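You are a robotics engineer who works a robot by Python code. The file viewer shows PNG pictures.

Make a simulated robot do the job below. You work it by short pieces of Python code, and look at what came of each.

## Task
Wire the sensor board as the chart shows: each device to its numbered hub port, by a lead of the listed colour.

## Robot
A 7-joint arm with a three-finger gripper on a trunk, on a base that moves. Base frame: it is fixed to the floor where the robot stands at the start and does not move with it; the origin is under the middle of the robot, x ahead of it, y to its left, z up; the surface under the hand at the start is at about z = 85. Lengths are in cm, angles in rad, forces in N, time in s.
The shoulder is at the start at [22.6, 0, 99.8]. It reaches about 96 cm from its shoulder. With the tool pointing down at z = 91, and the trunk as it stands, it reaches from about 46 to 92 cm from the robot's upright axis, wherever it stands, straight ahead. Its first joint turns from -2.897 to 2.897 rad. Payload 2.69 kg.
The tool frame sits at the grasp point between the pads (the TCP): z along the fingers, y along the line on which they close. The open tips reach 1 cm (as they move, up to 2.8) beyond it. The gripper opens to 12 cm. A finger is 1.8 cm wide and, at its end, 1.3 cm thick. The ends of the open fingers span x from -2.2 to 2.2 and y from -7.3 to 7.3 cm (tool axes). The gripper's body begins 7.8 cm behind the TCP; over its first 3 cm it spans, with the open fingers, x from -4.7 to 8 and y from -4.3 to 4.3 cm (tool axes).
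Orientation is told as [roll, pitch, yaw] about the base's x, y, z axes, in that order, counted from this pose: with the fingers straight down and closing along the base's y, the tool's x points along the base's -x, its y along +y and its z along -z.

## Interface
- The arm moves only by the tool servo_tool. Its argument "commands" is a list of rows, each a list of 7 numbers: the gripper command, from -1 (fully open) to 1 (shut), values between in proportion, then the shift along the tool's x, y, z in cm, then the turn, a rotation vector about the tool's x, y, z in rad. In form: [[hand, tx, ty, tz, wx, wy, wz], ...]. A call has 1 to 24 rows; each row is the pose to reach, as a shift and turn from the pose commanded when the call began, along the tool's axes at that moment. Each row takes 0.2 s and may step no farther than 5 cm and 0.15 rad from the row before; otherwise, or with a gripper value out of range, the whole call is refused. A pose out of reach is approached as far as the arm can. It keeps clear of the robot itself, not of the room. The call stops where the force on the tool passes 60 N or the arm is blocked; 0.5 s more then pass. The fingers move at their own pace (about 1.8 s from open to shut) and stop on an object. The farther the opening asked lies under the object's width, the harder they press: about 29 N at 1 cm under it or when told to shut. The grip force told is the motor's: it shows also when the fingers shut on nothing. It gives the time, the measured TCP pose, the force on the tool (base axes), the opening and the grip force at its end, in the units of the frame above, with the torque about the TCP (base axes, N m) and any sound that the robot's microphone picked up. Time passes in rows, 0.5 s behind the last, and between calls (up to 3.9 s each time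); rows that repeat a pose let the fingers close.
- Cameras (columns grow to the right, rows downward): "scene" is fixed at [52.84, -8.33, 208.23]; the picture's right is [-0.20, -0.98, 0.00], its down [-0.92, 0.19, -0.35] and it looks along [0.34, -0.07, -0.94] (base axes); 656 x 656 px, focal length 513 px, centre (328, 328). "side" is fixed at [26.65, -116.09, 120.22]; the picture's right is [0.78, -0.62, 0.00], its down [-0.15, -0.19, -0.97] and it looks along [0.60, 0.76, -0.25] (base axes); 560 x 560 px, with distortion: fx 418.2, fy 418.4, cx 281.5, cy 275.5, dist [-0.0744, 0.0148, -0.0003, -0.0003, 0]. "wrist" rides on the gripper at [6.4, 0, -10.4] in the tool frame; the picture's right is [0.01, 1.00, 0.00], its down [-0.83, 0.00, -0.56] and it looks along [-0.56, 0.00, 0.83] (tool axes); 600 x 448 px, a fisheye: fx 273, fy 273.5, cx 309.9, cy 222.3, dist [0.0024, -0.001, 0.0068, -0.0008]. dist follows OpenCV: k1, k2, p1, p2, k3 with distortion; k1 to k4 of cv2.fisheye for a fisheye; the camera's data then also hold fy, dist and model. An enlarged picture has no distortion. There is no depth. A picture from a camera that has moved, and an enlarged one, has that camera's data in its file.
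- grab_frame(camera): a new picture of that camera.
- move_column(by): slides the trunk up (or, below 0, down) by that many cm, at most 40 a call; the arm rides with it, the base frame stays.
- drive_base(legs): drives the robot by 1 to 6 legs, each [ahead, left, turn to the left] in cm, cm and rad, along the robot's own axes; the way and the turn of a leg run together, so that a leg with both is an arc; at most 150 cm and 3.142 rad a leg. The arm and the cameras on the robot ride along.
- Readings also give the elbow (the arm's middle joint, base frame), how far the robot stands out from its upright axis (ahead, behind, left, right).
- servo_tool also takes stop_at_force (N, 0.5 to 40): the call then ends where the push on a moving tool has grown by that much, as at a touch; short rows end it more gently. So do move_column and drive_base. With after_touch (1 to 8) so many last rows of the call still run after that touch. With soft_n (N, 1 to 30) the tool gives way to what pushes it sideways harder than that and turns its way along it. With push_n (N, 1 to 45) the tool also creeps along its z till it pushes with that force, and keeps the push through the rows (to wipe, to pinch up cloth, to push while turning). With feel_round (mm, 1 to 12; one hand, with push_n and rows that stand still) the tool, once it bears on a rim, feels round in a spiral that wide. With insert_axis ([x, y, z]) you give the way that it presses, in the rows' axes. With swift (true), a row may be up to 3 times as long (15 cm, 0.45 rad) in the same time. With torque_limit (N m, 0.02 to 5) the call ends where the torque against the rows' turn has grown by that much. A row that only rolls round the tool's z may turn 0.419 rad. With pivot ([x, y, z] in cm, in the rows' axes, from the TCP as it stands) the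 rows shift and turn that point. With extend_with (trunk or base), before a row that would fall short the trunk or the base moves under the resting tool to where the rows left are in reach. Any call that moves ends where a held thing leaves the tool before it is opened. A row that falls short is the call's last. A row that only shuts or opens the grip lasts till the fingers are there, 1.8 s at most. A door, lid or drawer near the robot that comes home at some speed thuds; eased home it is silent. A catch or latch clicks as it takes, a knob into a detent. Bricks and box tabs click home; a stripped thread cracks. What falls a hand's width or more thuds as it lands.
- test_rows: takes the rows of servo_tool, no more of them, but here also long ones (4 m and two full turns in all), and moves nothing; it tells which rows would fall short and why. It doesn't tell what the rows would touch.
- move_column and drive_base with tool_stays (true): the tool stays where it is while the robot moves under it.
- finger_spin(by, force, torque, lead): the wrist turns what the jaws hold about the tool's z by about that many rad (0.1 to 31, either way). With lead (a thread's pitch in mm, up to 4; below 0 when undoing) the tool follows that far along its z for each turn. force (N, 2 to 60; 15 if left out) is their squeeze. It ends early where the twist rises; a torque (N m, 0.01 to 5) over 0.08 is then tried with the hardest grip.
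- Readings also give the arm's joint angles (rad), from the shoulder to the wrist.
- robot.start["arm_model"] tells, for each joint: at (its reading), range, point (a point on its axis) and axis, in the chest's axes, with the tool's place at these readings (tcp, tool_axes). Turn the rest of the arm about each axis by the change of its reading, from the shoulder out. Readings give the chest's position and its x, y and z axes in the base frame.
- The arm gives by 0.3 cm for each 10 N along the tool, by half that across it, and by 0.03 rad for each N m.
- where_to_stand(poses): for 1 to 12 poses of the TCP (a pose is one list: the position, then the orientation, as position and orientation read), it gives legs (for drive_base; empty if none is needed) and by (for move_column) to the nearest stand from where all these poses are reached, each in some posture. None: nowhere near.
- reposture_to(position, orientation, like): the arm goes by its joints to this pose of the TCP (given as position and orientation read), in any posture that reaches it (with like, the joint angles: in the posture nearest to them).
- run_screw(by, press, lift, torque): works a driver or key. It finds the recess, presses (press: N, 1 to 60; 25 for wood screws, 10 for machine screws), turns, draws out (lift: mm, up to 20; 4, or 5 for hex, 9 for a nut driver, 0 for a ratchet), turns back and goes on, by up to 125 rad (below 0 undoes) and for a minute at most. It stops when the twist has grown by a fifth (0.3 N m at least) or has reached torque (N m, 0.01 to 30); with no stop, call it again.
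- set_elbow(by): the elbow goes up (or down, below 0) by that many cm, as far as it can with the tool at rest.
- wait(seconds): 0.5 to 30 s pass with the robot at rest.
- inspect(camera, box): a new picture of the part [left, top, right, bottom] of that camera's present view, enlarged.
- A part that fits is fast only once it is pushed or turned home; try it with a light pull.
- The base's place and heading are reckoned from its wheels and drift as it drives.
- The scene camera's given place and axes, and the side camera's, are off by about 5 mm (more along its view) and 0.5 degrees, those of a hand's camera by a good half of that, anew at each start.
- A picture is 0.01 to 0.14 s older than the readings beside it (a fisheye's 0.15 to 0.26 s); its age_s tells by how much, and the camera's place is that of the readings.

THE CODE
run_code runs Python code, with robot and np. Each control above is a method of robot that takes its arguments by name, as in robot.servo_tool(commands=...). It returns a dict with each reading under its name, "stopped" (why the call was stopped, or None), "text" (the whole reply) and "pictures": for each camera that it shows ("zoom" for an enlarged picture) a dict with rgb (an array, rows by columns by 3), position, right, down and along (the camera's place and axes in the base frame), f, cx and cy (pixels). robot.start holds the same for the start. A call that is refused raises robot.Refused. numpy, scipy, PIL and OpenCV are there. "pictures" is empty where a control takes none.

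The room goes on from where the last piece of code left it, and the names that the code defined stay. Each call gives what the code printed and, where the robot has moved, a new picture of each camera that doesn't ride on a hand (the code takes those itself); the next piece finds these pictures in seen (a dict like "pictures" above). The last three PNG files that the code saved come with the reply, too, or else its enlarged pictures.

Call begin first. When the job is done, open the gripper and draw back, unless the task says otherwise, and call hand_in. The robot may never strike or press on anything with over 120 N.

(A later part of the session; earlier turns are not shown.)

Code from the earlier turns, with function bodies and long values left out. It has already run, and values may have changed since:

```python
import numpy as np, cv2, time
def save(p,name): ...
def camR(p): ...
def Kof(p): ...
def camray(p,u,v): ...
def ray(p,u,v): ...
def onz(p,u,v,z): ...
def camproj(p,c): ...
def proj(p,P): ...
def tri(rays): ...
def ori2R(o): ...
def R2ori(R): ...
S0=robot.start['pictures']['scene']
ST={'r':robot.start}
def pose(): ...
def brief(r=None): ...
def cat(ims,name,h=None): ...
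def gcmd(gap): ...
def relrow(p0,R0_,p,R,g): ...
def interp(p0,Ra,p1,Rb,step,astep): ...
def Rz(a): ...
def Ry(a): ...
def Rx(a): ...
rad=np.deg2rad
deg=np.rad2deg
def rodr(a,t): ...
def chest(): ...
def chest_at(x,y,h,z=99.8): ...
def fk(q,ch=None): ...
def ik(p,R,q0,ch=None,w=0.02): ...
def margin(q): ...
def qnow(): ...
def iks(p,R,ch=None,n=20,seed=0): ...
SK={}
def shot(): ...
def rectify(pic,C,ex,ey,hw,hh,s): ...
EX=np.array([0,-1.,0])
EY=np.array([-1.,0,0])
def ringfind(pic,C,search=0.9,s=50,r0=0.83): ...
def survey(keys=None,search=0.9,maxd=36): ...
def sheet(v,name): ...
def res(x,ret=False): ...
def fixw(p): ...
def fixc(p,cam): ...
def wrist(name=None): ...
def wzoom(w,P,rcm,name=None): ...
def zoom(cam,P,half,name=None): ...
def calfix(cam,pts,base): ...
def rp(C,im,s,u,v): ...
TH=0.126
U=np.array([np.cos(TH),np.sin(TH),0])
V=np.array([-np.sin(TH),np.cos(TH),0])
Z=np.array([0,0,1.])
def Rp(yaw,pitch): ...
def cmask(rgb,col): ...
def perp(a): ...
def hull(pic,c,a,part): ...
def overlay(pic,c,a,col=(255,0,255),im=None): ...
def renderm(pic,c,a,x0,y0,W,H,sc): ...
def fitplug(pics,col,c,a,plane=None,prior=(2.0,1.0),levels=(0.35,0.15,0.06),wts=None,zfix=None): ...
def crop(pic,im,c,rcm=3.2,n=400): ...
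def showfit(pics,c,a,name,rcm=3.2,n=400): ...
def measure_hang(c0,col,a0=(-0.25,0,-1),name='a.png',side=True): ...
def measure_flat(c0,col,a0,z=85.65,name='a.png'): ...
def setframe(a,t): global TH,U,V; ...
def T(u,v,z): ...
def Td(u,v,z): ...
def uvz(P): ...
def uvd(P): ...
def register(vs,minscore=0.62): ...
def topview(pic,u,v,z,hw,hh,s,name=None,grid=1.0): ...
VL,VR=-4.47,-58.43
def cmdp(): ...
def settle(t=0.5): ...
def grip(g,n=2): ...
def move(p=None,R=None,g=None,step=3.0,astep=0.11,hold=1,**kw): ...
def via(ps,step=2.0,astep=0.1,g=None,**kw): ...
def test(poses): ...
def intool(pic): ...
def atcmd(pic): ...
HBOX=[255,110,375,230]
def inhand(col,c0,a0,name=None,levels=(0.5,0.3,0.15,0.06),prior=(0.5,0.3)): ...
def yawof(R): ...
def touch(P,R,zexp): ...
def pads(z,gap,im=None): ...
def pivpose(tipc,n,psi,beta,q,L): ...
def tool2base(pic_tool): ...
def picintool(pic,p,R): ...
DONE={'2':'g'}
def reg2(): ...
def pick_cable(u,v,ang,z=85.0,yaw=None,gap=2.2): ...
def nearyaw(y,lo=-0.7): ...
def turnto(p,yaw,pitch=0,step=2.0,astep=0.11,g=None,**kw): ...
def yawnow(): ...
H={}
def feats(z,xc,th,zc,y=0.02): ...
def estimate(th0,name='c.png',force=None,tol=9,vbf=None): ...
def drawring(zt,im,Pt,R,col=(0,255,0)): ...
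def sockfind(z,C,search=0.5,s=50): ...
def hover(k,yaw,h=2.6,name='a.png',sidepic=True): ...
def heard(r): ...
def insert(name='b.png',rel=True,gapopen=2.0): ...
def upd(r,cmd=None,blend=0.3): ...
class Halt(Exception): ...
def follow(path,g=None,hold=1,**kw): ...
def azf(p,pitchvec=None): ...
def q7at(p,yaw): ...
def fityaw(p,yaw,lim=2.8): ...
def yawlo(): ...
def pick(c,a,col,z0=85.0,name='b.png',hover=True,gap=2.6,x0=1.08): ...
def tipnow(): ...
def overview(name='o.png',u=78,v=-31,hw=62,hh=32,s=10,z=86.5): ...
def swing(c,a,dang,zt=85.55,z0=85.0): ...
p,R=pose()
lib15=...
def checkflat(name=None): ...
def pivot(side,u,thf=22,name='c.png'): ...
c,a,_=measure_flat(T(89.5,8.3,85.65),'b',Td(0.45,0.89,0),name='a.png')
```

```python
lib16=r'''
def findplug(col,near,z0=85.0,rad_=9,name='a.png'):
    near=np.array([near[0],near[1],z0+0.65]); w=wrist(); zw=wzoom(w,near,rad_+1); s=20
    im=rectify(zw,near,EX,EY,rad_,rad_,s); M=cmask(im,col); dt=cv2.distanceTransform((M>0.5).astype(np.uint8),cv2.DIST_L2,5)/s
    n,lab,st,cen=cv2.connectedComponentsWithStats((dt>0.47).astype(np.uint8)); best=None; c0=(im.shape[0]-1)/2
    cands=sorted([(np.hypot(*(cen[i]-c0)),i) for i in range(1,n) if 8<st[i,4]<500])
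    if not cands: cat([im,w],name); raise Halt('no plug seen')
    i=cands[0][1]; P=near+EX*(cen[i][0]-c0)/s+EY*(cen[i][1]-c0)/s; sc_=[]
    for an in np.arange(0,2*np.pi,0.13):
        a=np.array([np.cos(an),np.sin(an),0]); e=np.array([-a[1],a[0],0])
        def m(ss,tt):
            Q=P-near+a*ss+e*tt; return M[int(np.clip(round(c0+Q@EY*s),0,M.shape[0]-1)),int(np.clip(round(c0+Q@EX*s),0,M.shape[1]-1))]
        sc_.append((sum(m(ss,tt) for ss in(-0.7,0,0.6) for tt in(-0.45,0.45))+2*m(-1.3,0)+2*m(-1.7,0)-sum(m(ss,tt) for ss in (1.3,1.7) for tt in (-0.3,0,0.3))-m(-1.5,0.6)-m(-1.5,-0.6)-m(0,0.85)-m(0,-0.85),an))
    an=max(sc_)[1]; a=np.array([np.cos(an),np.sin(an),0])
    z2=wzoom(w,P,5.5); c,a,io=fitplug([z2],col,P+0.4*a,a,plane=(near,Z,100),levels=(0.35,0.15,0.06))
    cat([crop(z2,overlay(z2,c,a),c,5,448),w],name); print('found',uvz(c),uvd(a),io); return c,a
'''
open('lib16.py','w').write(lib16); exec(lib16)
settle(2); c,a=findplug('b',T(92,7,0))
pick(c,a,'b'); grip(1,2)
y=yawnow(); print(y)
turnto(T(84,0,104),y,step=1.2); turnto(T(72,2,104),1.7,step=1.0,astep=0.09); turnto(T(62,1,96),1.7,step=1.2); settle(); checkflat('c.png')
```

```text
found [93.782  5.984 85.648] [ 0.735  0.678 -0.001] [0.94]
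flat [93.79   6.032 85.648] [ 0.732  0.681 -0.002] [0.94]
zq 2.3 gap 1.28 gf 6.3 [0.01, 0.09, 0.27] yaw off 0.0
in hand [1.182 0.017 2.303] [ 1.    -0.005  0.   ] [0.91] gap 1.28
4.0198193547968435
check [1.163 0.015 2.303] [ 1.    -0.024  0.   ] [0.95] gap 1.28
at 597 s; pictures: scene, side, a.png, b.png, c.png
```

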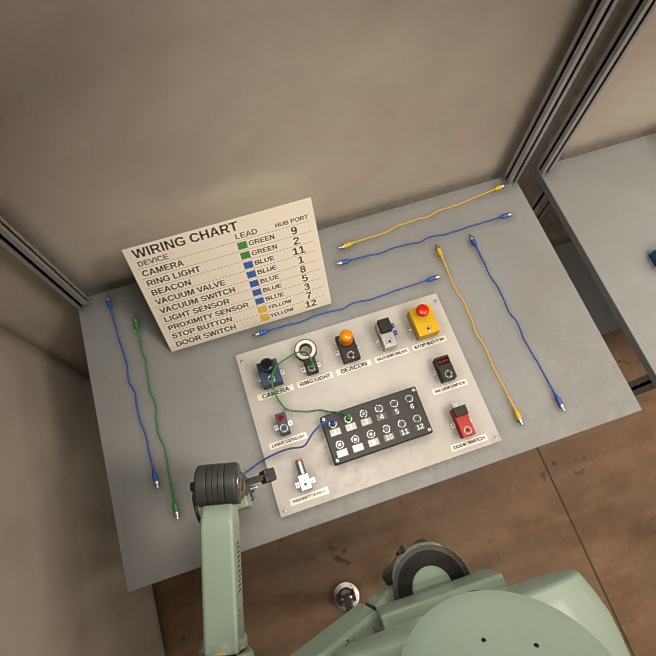

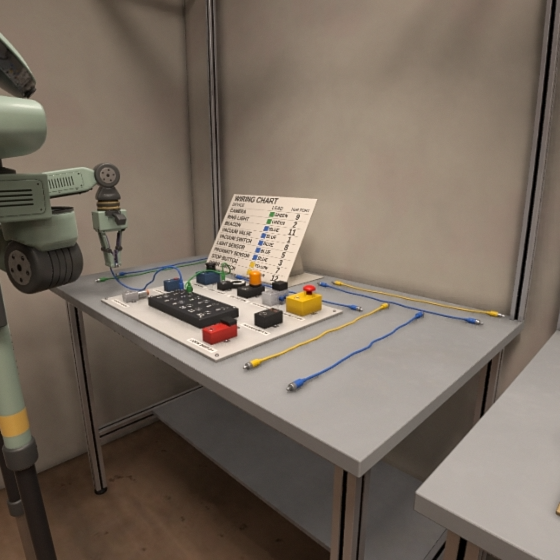

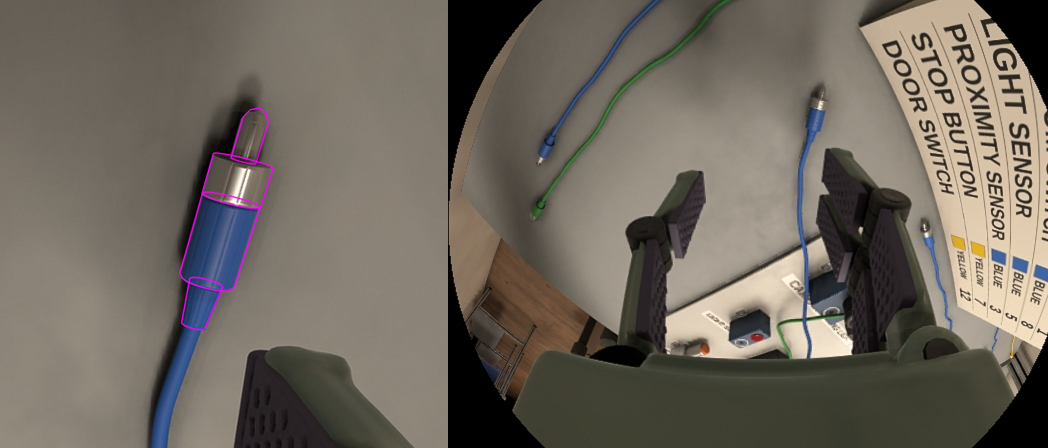

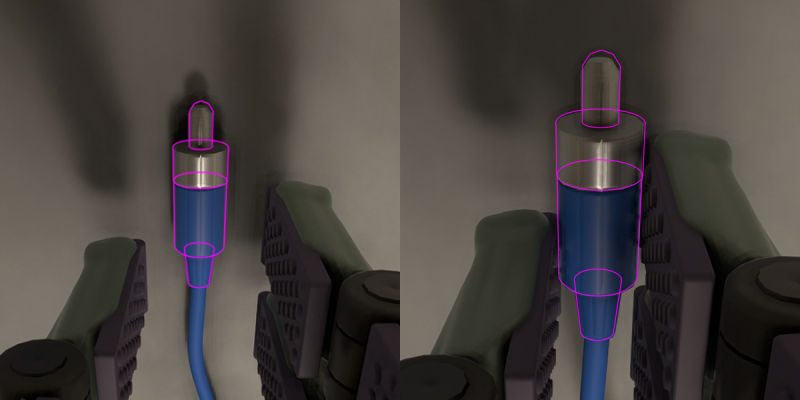

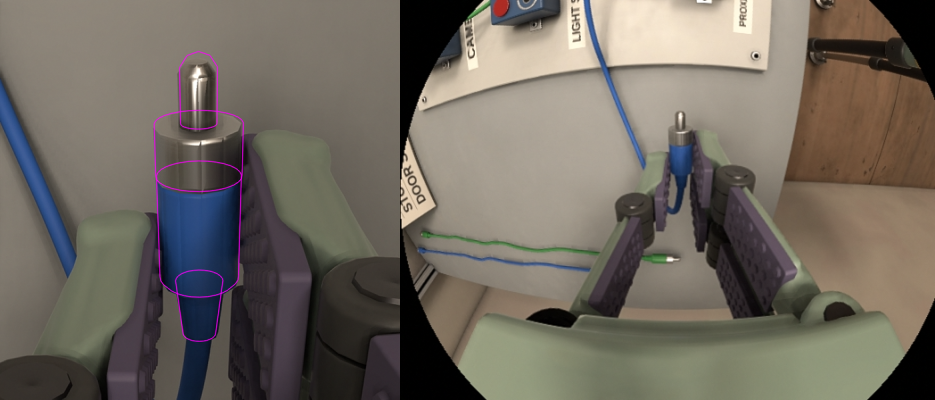

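```python
z=pivot('L',60,thf=22); print(qnow())
```

```text
check [1.153 0.015 2.303] [ 1.    -0.021 -0.   ] [0.93] gap 1.28
pivot F [-1.0, 4.5, 1.6] [0.1, 2.0, 0.4]
gap 1.27 16.8
boundary 240.5 cone base 381 theta meas 19.3 used 19.3 c [0.926 0.02  2.589] tip [1.685 0.02  4.761]
[-1.906  1.927  1.236  2.442  1.407  1.724  0.983]
at 612 s; pictures: scene, side, b2.png, c.png
```

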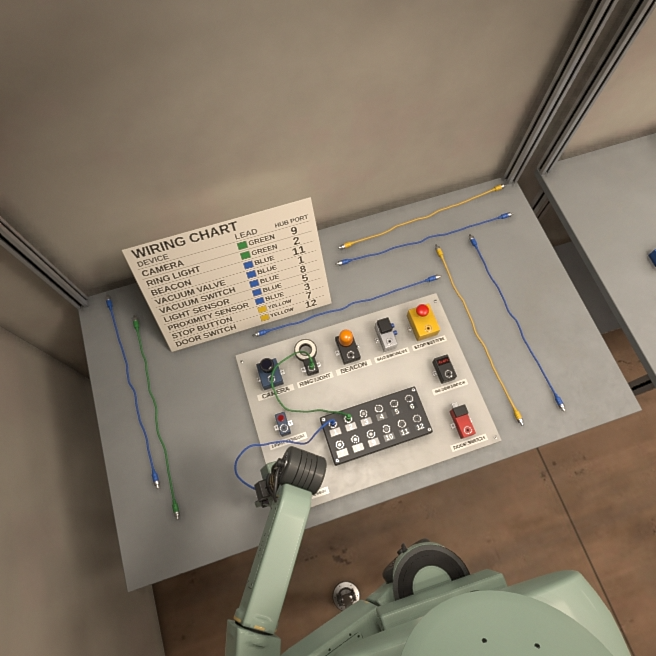

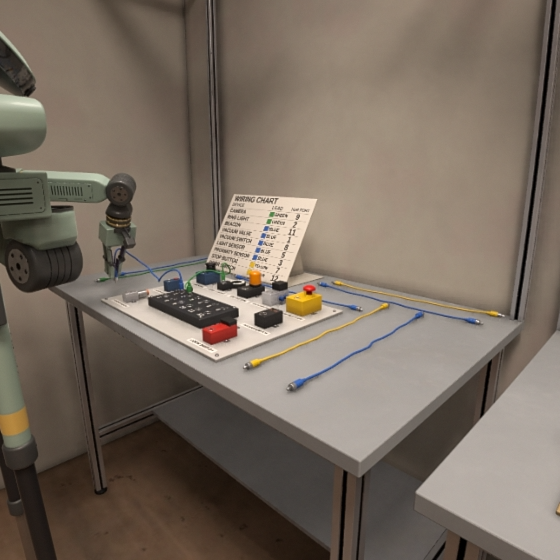

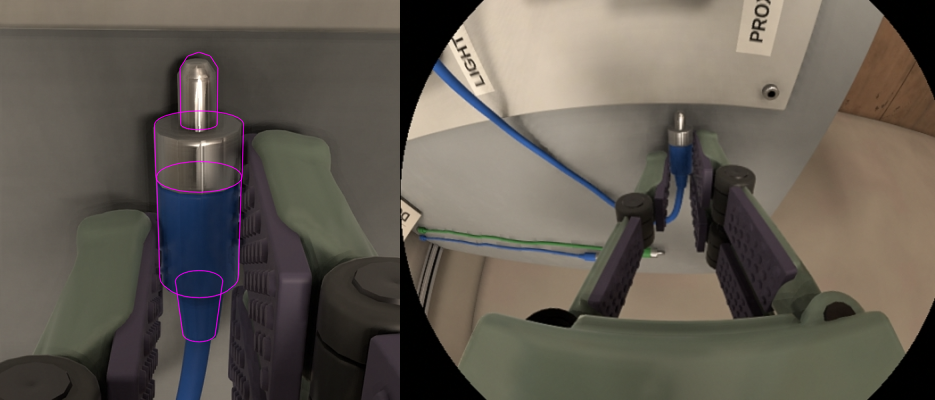

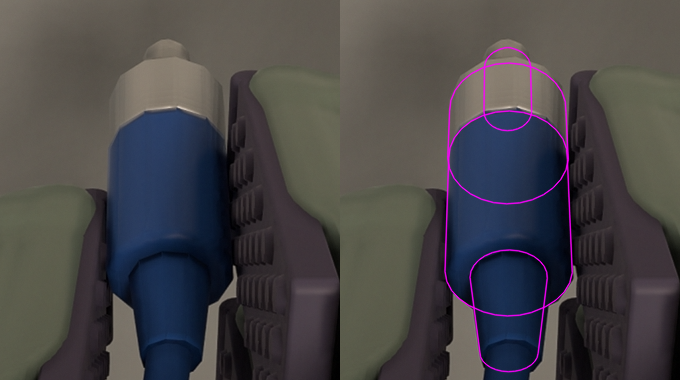

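```python
ims=[];ims2=[]
for k,zt in [('cam',91.4),('beacon',91.0),('valve',90.9),('stop',92.6)]:
    s=uvz(SK[k]); z=zoom('scene',SK[k]+U*2,22); ims.append(topview(z,s[0]+2,s[1],zt,4,5,45)); 
    zs=zoom('side',SK[k]+U*2+Z,20); im=zs['rgb'].copy()
    for du in range(0,7):
        for dz_ in range(0,6):
            q=proj(zs,SK[k]+U*du+Z*dz_); cv2.circle(im,(int(q[0]),int(q[1])),2,(255,0,0) if du or dz_ else (0,255,0),-1)
    ims2.append(im)
cat(ims,'a.png'); cat(ims2,'b.png',440)
```

```text
at 612 s; pictures: a.png, b.png
```

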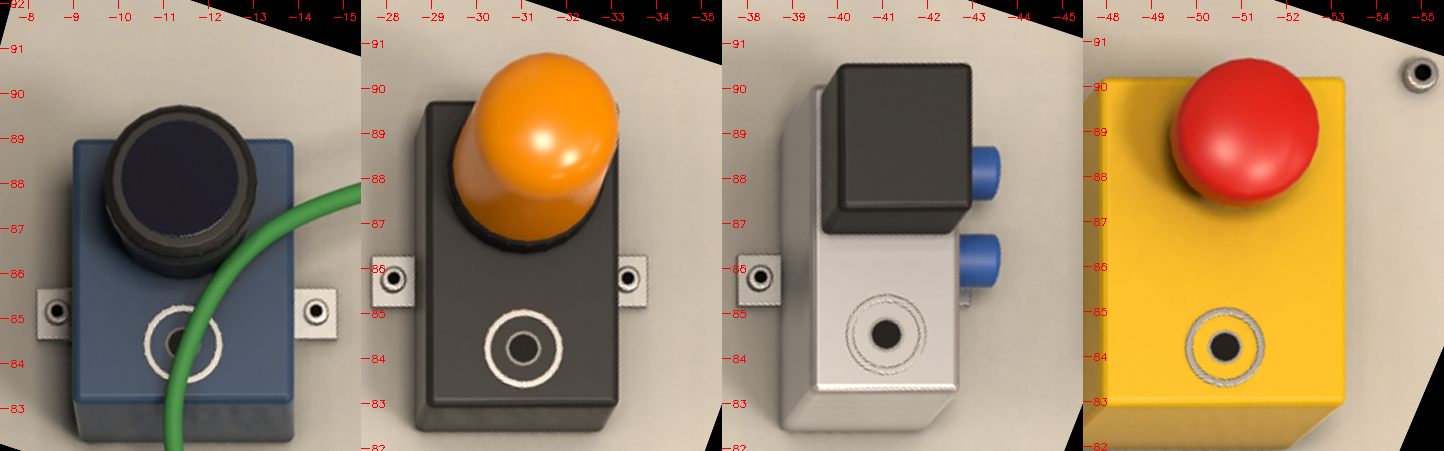

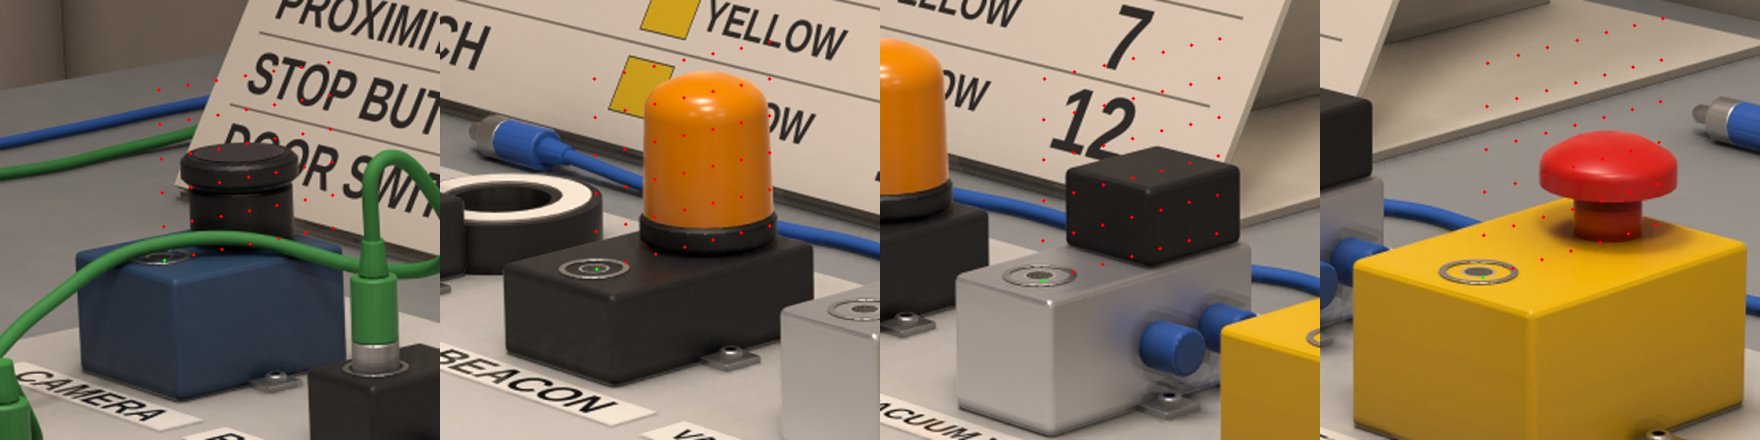

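```python
YB=np.pi-0.44
turnto(T(68,-5,106),1.9,-H['th'],step=1.5); turnto(T(79,-22,107),2.5,-H['th'],step=1.3); turnto(T(84,-41,103),TH+YB,-H['th'],step=1.3)
estimate(deg(H['th']),tol=6); hover('valve',TH+YB); brief(); print(qnow())
```

```text
SHORT t: 614.4
position: [67.54, 4.31, 105.27]
orientation: [0.001, -0.337, 1.884]
force: [0.3, -0.3, 0.9]
torque: [-0.03, 0.06, -0.04]
finger_gap: 1.27
gripper_force: 16.0
joint angles: [-1.595, 1.97, 1.105, 2.03, 1.255, 2.005, 0.857]
elbow: [37.62, 10.35, 118.66]
out of reach, approached as far as the arm can: row 10 (row 10: the arm would meet the robot's body; short by 0.9 cm and 0.017 rad)
joints allow a turn about the tool's z of: [2.094, 0.0]
trunk travel left (down, up): [-60.8, 0.6]
robot x, y, heading: [16.31, -24.72, 0.101]
stands out: [60.8, 30.6, 40.3, 30.6]
chest position: [28.83, -23.14, 102.98]
chest axes: [[0.9944, 0.1058, 0.0], [-0.1058, 0.9944, 0.0], [0.0, 0.0, 1.0]]
Traceback (most recent call last):
  File "code68", line 3, in <module>
    turnto(T(68,-5,106),1.9,-H['th'],step=1.5); turnto(T(79,-22,107),2.5,-H['th'],step=1.3); turnto(T(84,-41,103),TH+YB,-H['th'],step=1.3)
    ~~~~~~^^^^^^^^^^^^^^^^^^^^^^^^^^^^^^^^^^^^
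Halt: short
at 614 s; pictures: scene, side
```

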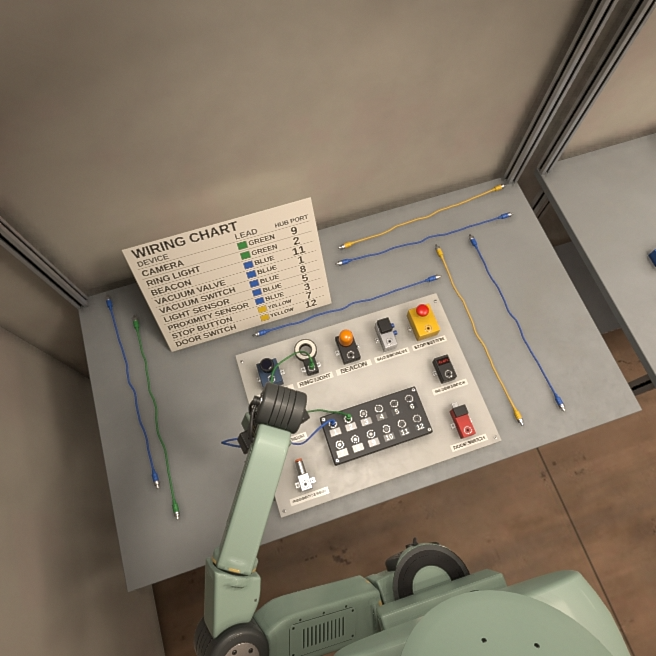

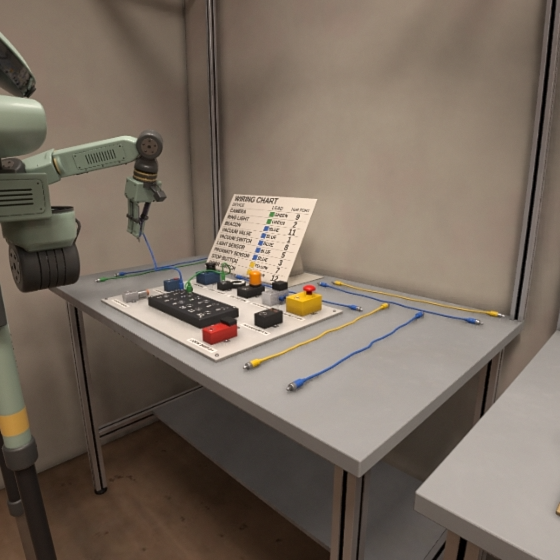

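```python
turnto(T(70,-8,105),1.9,0,step=1.3); turnto(T(79,-22,106),2.5,0,step=1.3); turnto(T(84,-41,100),TH+YB,0,step=1.3); print(qnow(),ST['r']['elbow'])
Ri=Rp(TH+YB,-H['th']); print(test([(SK['valve']+Z*4-Ri@H['tip'],Ri),(SK['valve']-Z*2-Ri@H['tip'],Ri)])['text'])
turnto(SK['valve']+Z*4.5-Ri@H['tip'],TH+YB,-H['th'],step=1.0,astep=0.07)
estimate(deg(H['th']),tol=6); hover('valve',TH+YB); brief(); print(qnow())
```

```text
[-0.651  1.995  1.421  1.649  1.14   1.672 -0.644] [64.86, -2.41, 118.49]
every row is in reach
boundary 240.5 cone base 381 theta meas 19.3 used 19.3 c [0.926 0.02  2.589] tip [1.685 0.02  4.761]
socket valve offset [ 0.077 -0.03 ] score 0.72
t 625.8 p [89.37, -29.8, 96.83] o [-0.004, -0.335, 2.835] F [0.6, 0.4, -0.1] T [-0.03, 0.0, 0.03] gap 1.27 gf 16.0 stop None
[-0.419  1.929  1.592  1.33   1.051  1.929 -0.541]
at 626 s; pictures: scene, side, c.png, a.png
```

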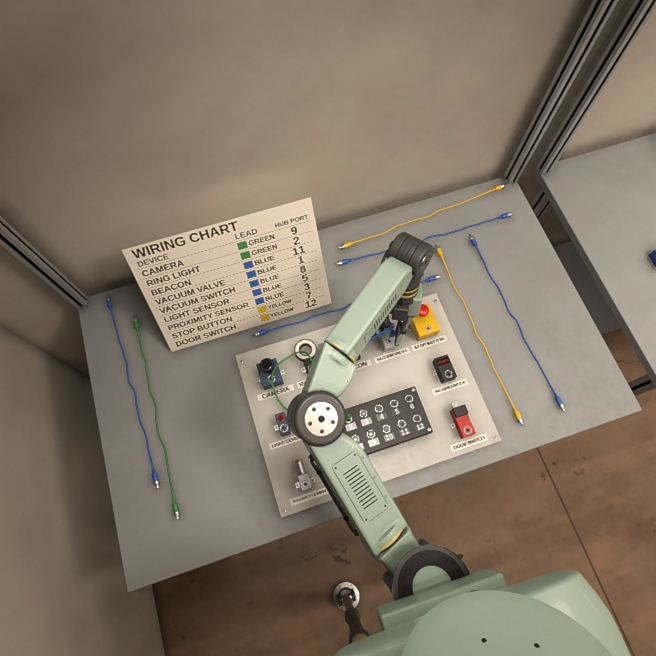

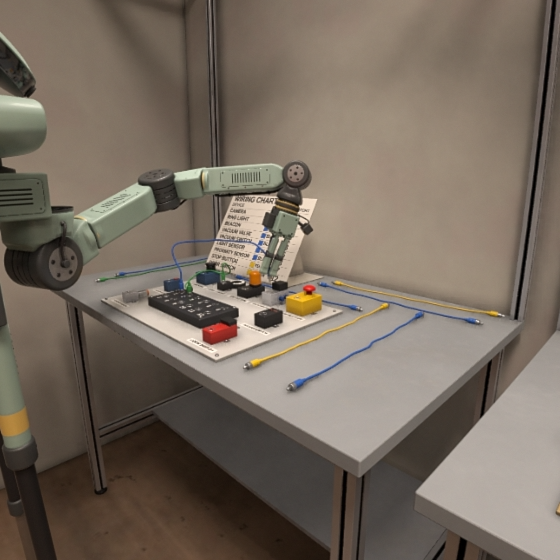

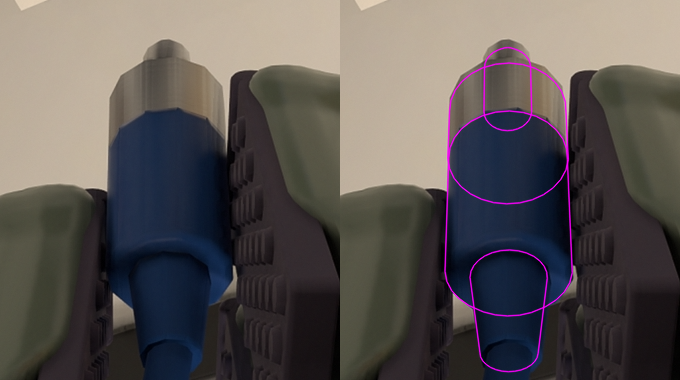

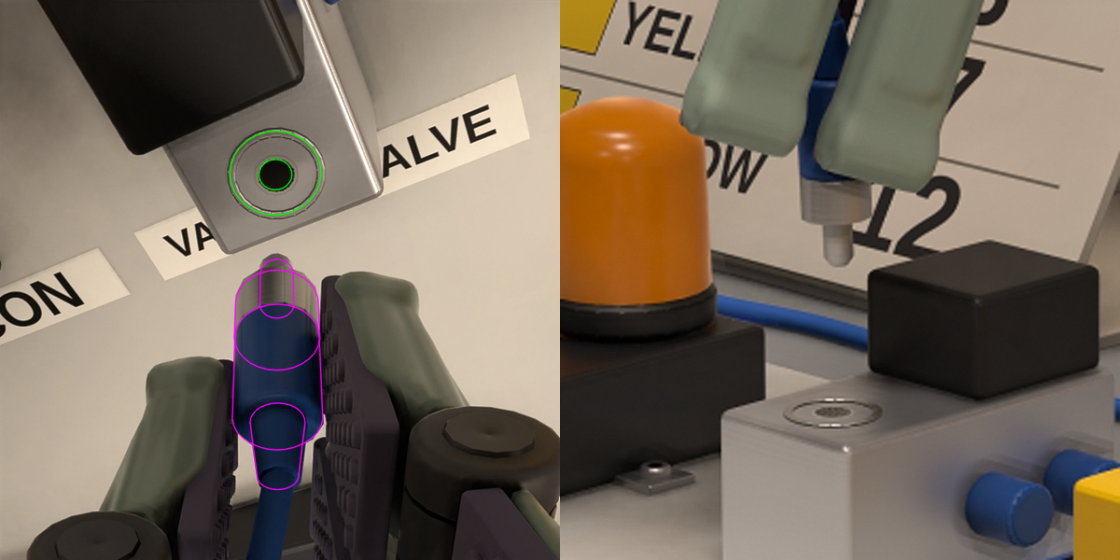

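```python
def doinsert(**kw):
    ST['noblend']=True
    try:
        if deg(H['th'])>8: grip(1,2)
        ok=insert(**kw)
    finally: ST['noblend']=False
    print('OK' if ok else 'FAILED',DONE); return ok
doinsert()
```

```text
d 0.35 tip 0.25 F [-0.1 -0.2 -0.7] []
  d -0.45 tip -0.45 F [-1.4  0.1  2.2] []
  d -1.0 tip -0.66 F [-3.1  0.9  7.6] []
  d -1.55 tip -1.25 F [-0.3  0.4  8.8] ['heard: snap']
  d -1.9 tip -1.25 F [-0.2  0.4 15.9] []
  d -2.0 tip -1.25 F [-0.3  1.2 17.7] []
  d -1.21 tip -1.25 F [-0.1  0.3  2.3] []
  d -1.11 tip -1.25 F [ 0.1  0.2 -0.2] []
snap pull -0.2 depth -1.25 lateral fix [-0.078  0.021]
  d -1.34 tip -1.25 F [0.4 0.3 4.4] []
FAILED {'2': 'g', 'ring': 'g', '1': 'b'}
at 638 s; pictures: scene, side, b.png
```

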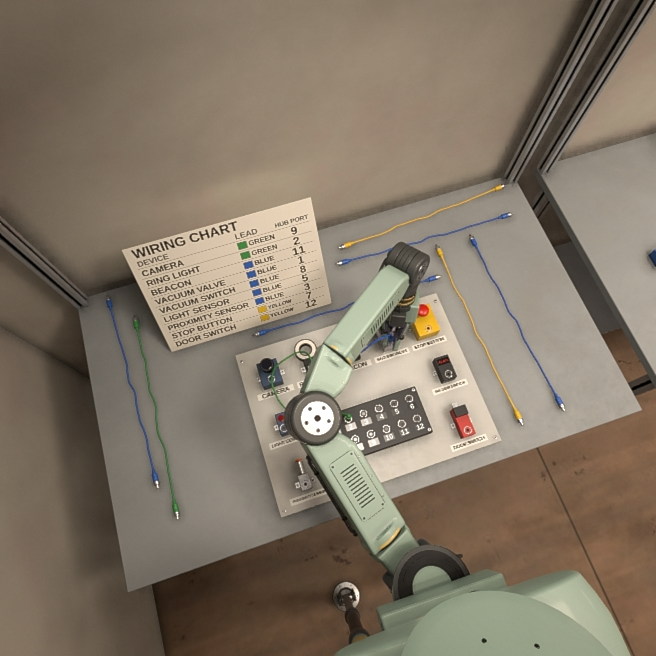

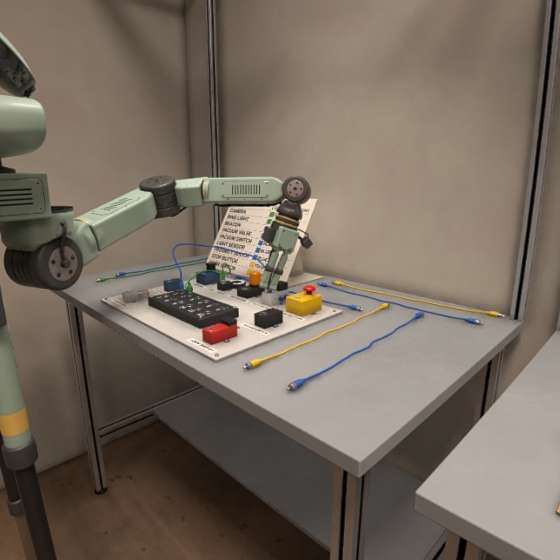

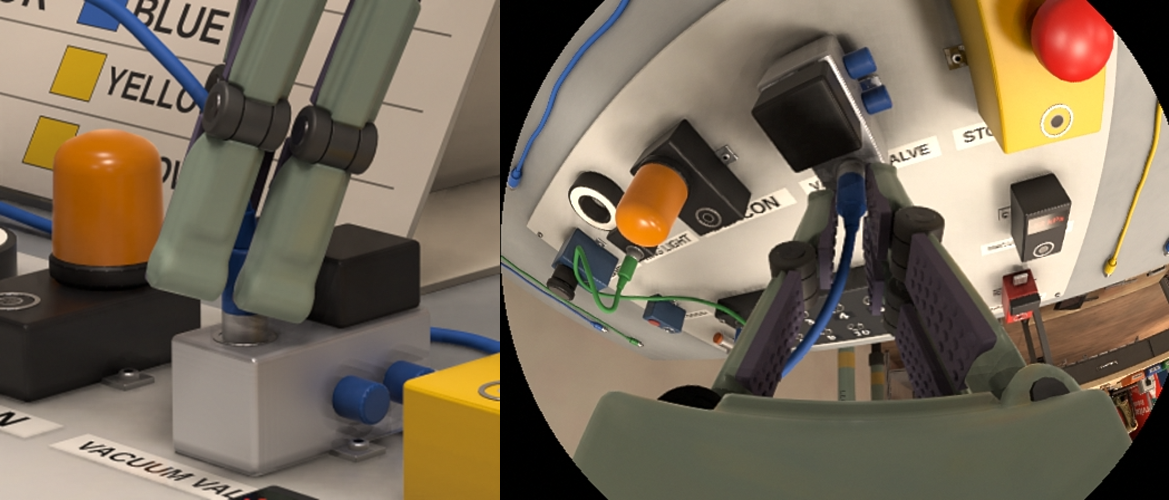

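```python
src=open('lib13.py').read()
src=src.replace("        if F[2]>-1.5: d0+=0.1; r,F,dep=go(d0+0.08)\n","        for it in range(4):\n            if F[2]>-1.7: d0+=0.1; r,F,dep=go(d0+0.08)\n")
src=src.replace("    if ok and rel:\n        DONE[k]=H['col']; grip(gcmd(gapopen),3); r=move(cmdp()[0]+Z*4.5,step=0.6,stop_at_force=4); \n        if not r['stopped']: r=move(cmdp()[0]+Z*7,step=1.5,stop_at_force=3)\n        settle()\n","    if ok and rel: release(gapopen)\n")
src+='''
def release(gapopen=2.0):
    DONE[H['k']]=H['col']; grip(gcmd(gapopen),3); ST['cmd']=pose(); r=move(cmdp()[0]+Z*3.5,step=0.6,stop_at_force=4)
    if r['stopped']: raise Halt('snag')
    r=turnto(cmdp()[0]+Z*9,yawnow(),0,step=1.2,stop_at_force=3)
    if r['stopped']: raise Halt('snag')
    settle()
'''
open('lib13.py','w').write(src); exec(src)
ST['noblend']=True
p0=cmdp()[0]
for d in (0.25,0.36): r=move(p0+Z*d,step=0.1,hold=3); print(r['mean force'],r['position'],heard(r))
move(p0+Z*0.1,step=0.1); ST['noblend']=False
release(); 
turnto(T(70,-62,104),TH+0.5,0,g=gcmd(2.6)); settle()
cat([zoom('side',T(78,-30,92),60),overview(None,hw=34,hh=24,u=76,s=12)],'a.png',577)
```

```text
[-0.24, 0.04, -1.91] [89.43, -29.78, 93.11] []
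[0.0, -0.11, -3.43] [89.43, -29.78, 93.11] []
at 654 s; pictures: scene, side, a.png
```

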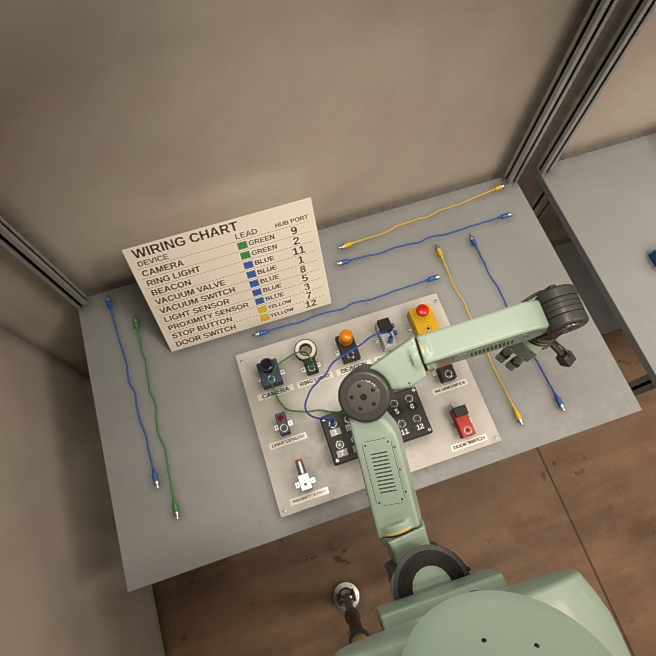

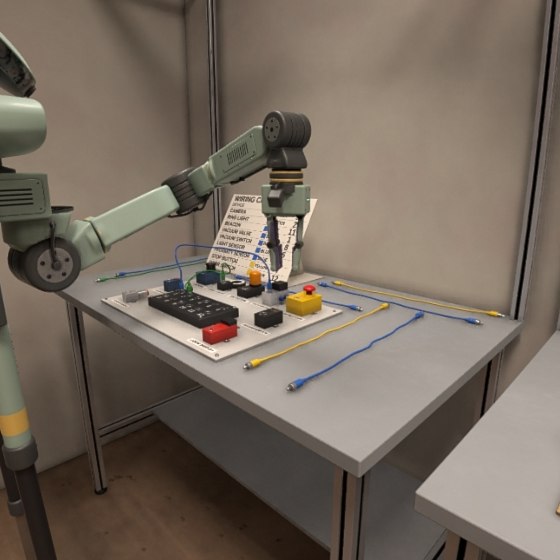

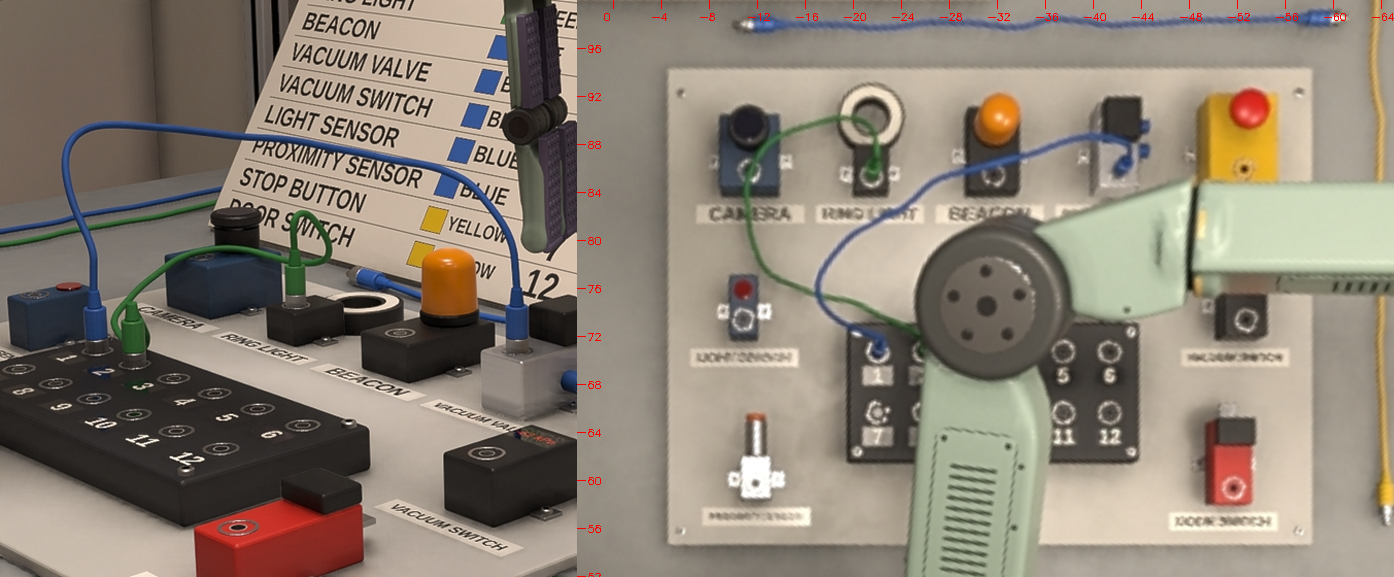

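```python
Sf=fixc(S0,'scene')
print('wall foot',uvz(onz(Sf,153,590,0)),uvz(onz(Sf,168,650,0)),'table edge',uvz(onz(Sf,128,590,85)),uvz(onz(Sf,88,308,85)))
turnto(T(66,-45,108),TH+0.5,0); turnto(T(64,-10,108),1.5,0); turnto(T(68,6,102),3.5,0); turnto(T(70,12,98),5.9,0,g=gcmd(5)); settle(); print(qnow(),uvz(np.array(ST['r']['elbow'])))
c,a=findplug('b',T(71.5,20.8,0),rad_=5); print(fityaw(c,np.arctan2(-a[1],-a[0])))
```

```text
wall foot [48.135 53.359  0.   ] [27.895 52.191  0.   ] table edge [51.107 30.869 85.   ] [119.29   28.493  85.   ]
[-1.733  1.95   1.454  1.592  1.189  1.674 -2.555] [ 34.507   6.087 116.58 ]
found [71.655 20.306 85.648] [-0.998 -0.055 -0.002] [0.94]
(np.float64(6.322644829964701), np.float64(6.468773945967041))
at 670 s; pictures: scene, side, a.png
```

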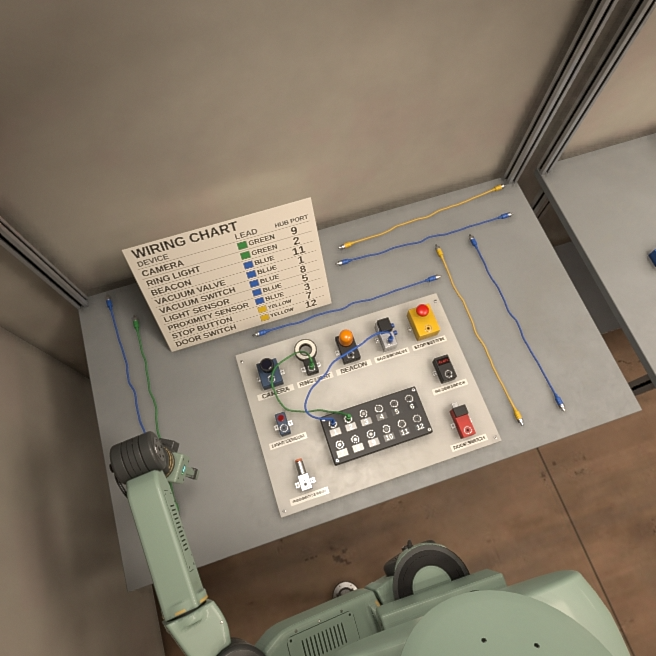

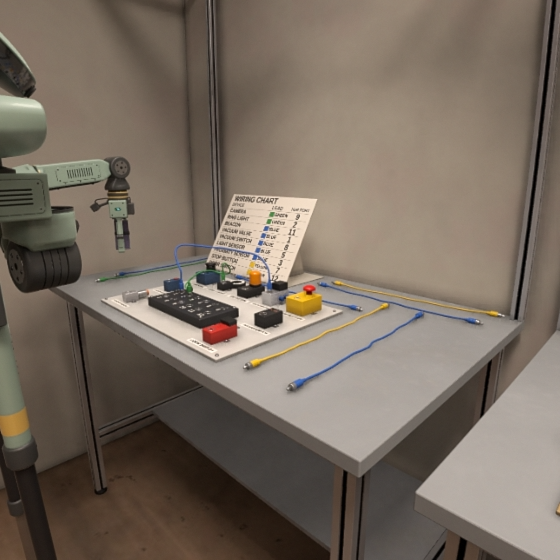

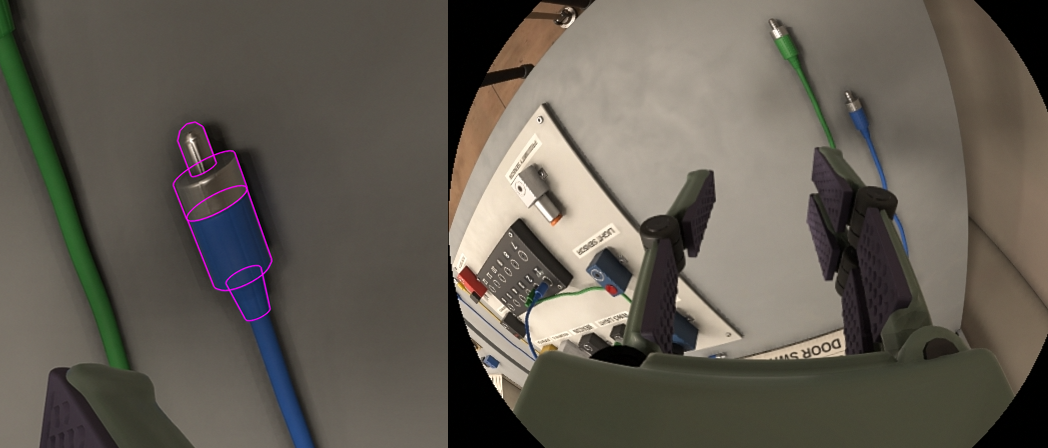

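```python
pick(c,a,'b'); grip(1,2)
turnto(T(63,18,98),5.4,step=1.2); turnto(T(57,11,100),3.5,step=1.2); turnto(T(58,3,97),1.7,step=1.2)
z=pivot('L',61,thf=20); print(qnow())
```

```text
flat [71.775 20.27  85.65 ] [-0.998 -0.055 -0.002] [0.95]
zq 2.25 gap 1.36 gf 8.3 [-0.01, 0.17, -0.15] yaw off 0.14
in hand [ 1.11  -0.063  2.251] [ 0.994 -0.107  0.   ] [0.94] gap 1.36
check [ 1.062 -0.003  2.251] [ 0.999 -0.051  0.   ] [0.94] gap 1.31
pivot F [0.3, 4.5, 1.1] [0.5, 2.0, -0.3]
gap 1.3 16.2
boundary 251.5 cone base 389 theta meas 17.1 used 17.1 c [0.855 0.02  2.454] tip [1.531 0.02  4.652]
[-1.894  1.944  1.257  2.403  1.386  1.689  1.004]
at 706 s; pictures: scene, side, b.png, b2.png, c.png
```

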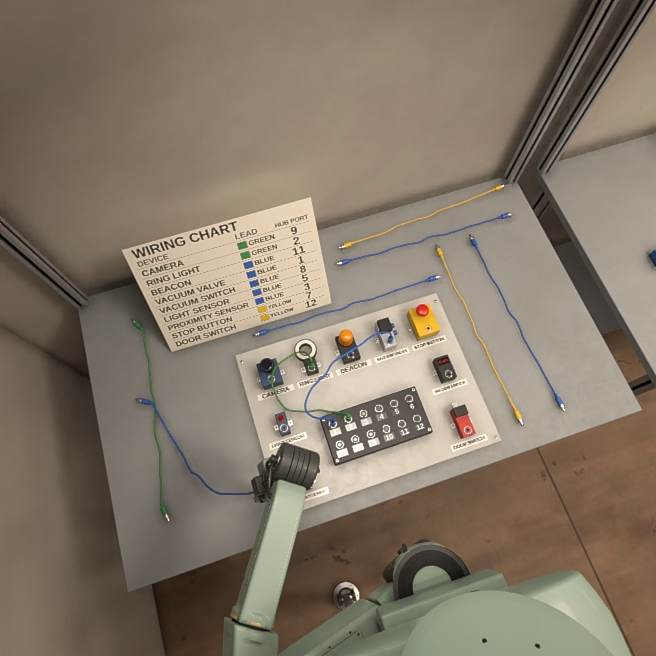

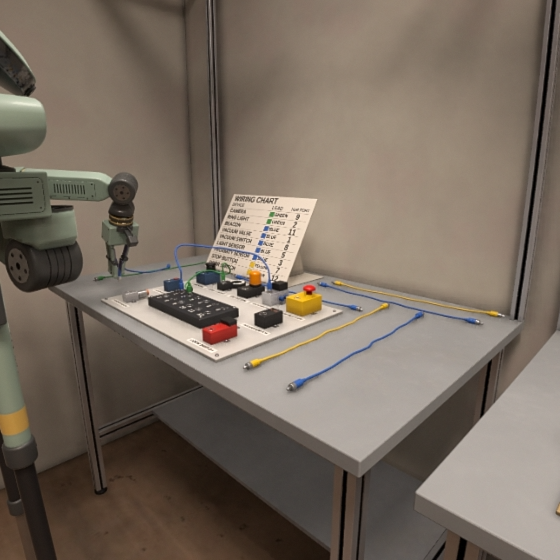

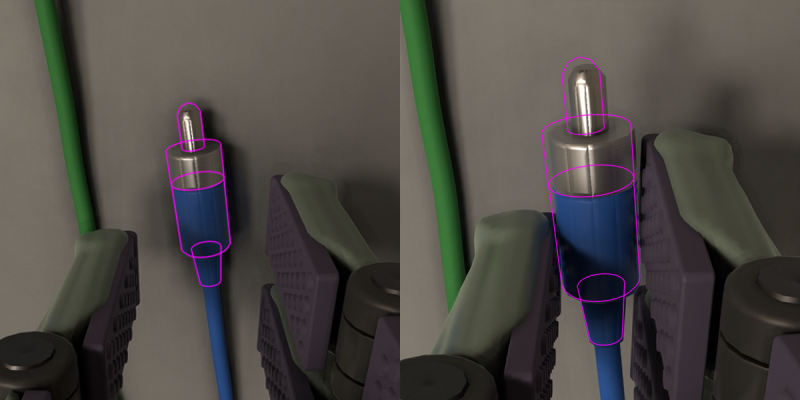

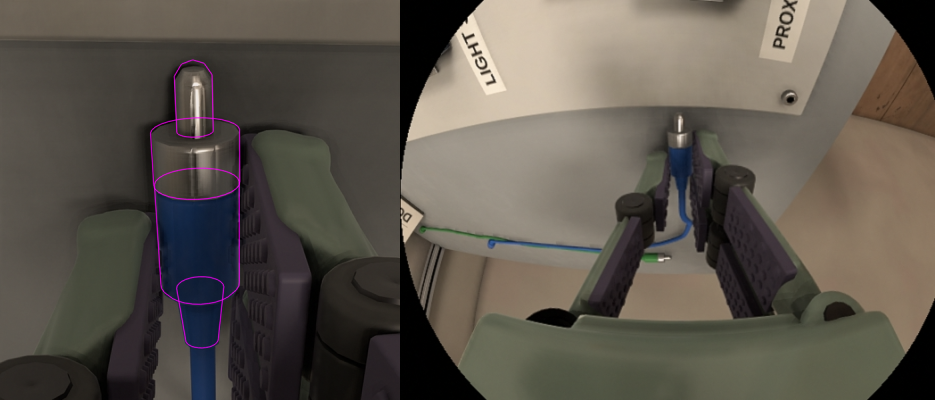

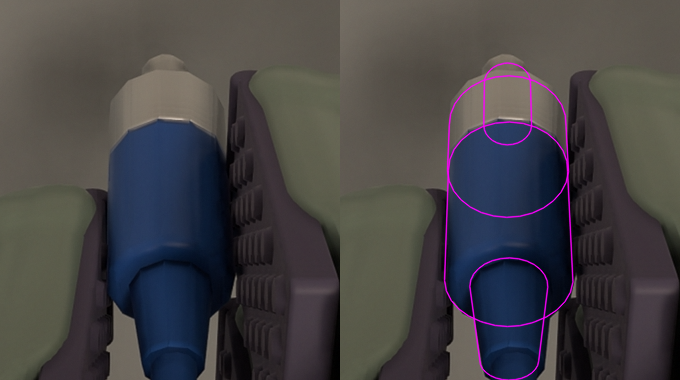

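```python
turnto(T(63,-6,99),1.4,0,step=1.2); turnto(T(63,-22,100),0.5,0,step=1.2); turnto(T(66,-31,100),TH,0,step=1.2)
def gohover(k,yaw,h=2.6,**kw):
    Ri=Rp(yaw,-H['th']); t=test([(SK[k]+Z*5-Ri@H['tip'],Ri),(SK[k]-Z*2-Ri@H['tip'],Ri)])['text']
    if 'every row' not in t: print(t); raise Halt('reach')
    r=turnto(SK[k]+Z*5-Ri@H['tip'],yaw,-H['th'],step=1.0,astep=0.07,stop_at_force=4)
    if r['stopped']: raise Halt('touch')
    estimate(deg(H['th']),tol=5); hover(k,yaw,h,**kw); brief(); print(qnow())
gohover('3',TH)
```

```text
boundary 251.5 cone base 390 theta meas 17.6 used 17.6 c [0.855 0.02  2.453] tip [1.549 0.02  4.646]
socket 3 offset [0.022 0.017] score 0.9
t 717.4 p [73.47, -19.94, 95.82] o [0.0, -0.303, 0.131] F [-0.8, 0.3, 0.3] T [0.0, 0.01, 0.02] gap 1.3 gf 16.8 stop None
[-1.243  1.826  1.129  2.431  1.361  1.564  1.862]
at 717 s; pictures: scene, side, c.png, a.png
```

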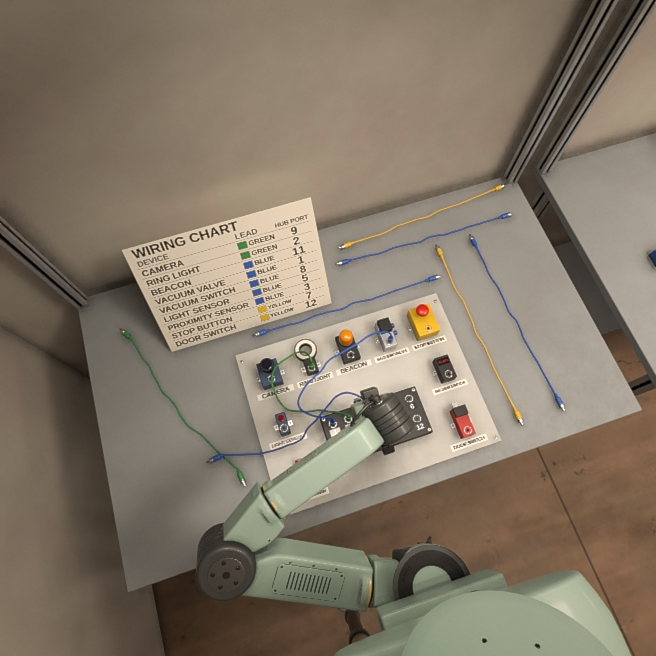

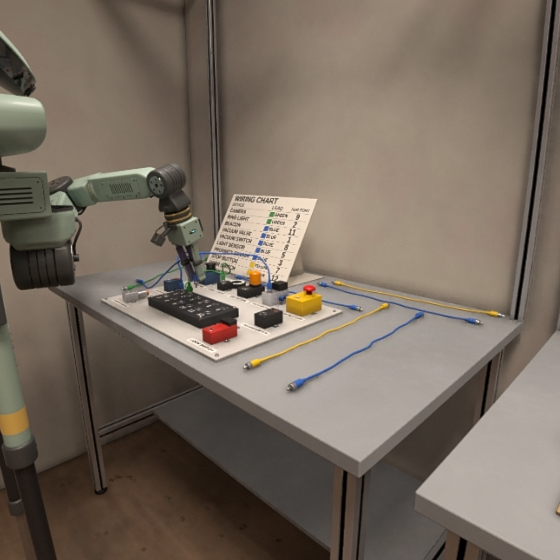

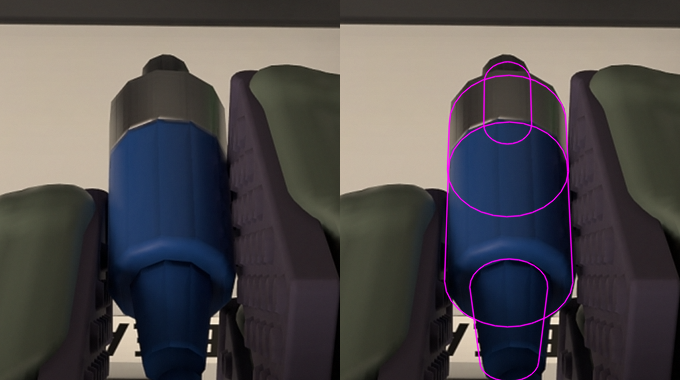

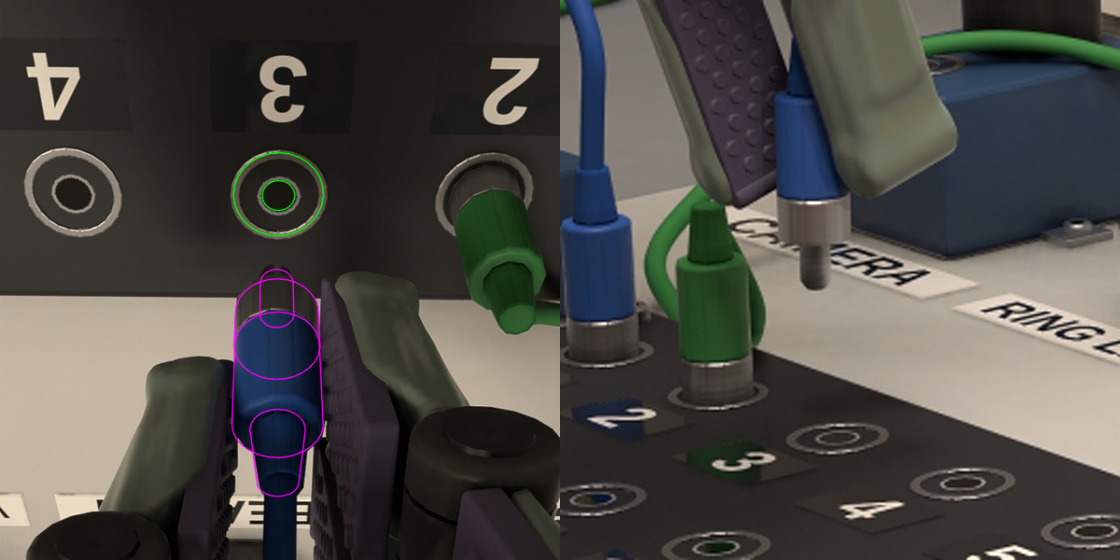

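```python
def doinsert(**kw):
    ST['noblend']=True
    try:
        if deg(H['th'])>8: grip(1,2)
        estimate(deg(H['th']),tol=5,name=None); H['Ri']=Rp(yawnow(),-H['th'])
        ok=insert(**kw)
    finally: ST['noblend']=False
    print('OK' if ok else 'FAILED',DONE); return ok
if doinsert():
    turnto(T(62,-20,108),1.0,0); turnto(T(68,2,100),3.3,0,g=gcmd(6)); turnto(T(68,2,97),4.7,0); settle()
    c,a=findplug('b',T(70,4,0),rad_=8)
```

```text
boundary 250.5 cone base 389 theta meas 17.6 used 17.6 c [0.866 0.02  2.453] tip [1.56  0.02  4.646]
  d 0.35 tip 0.25 F [ 0.   0.  -0.6] []
  d -0.45 tip -0.32 F [ 0.9 -0.3  2.4] []
  d -1.0 tip -0.74 F [ 2.9 -1.3  7.7] []
  d -1.55 tip -1.1 F [ 1.  -0.6  8. ] ['heard: snap']
  d -1.9 tip -1.1 F [ 0.  -0.1 17.8] []
  d -1.11 tip -1.1 F [ 0.5 -0.3 -3. ] []
snap pull -3.0 depth -1.1 lateral fix [ 0.073 -0.033]
  d -1.34 tip -1.1 F [ 2.4 -0.7  2.5] []
STOPPED stopped in row 5: the force on the tool changed by as much as was asked; the commanded pose now lies on the row's line, as far along as the tool got
Traceback (most recent call last):
  File "code75", line 10, in <module>
    if doinsert():
       ~~~~~~~~^^
  File "code75", line 7, in doinsert
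    ok=insert(**kw)
Halt: snag
at 731 s; pictures: scene, side, 816_zoom.png
```

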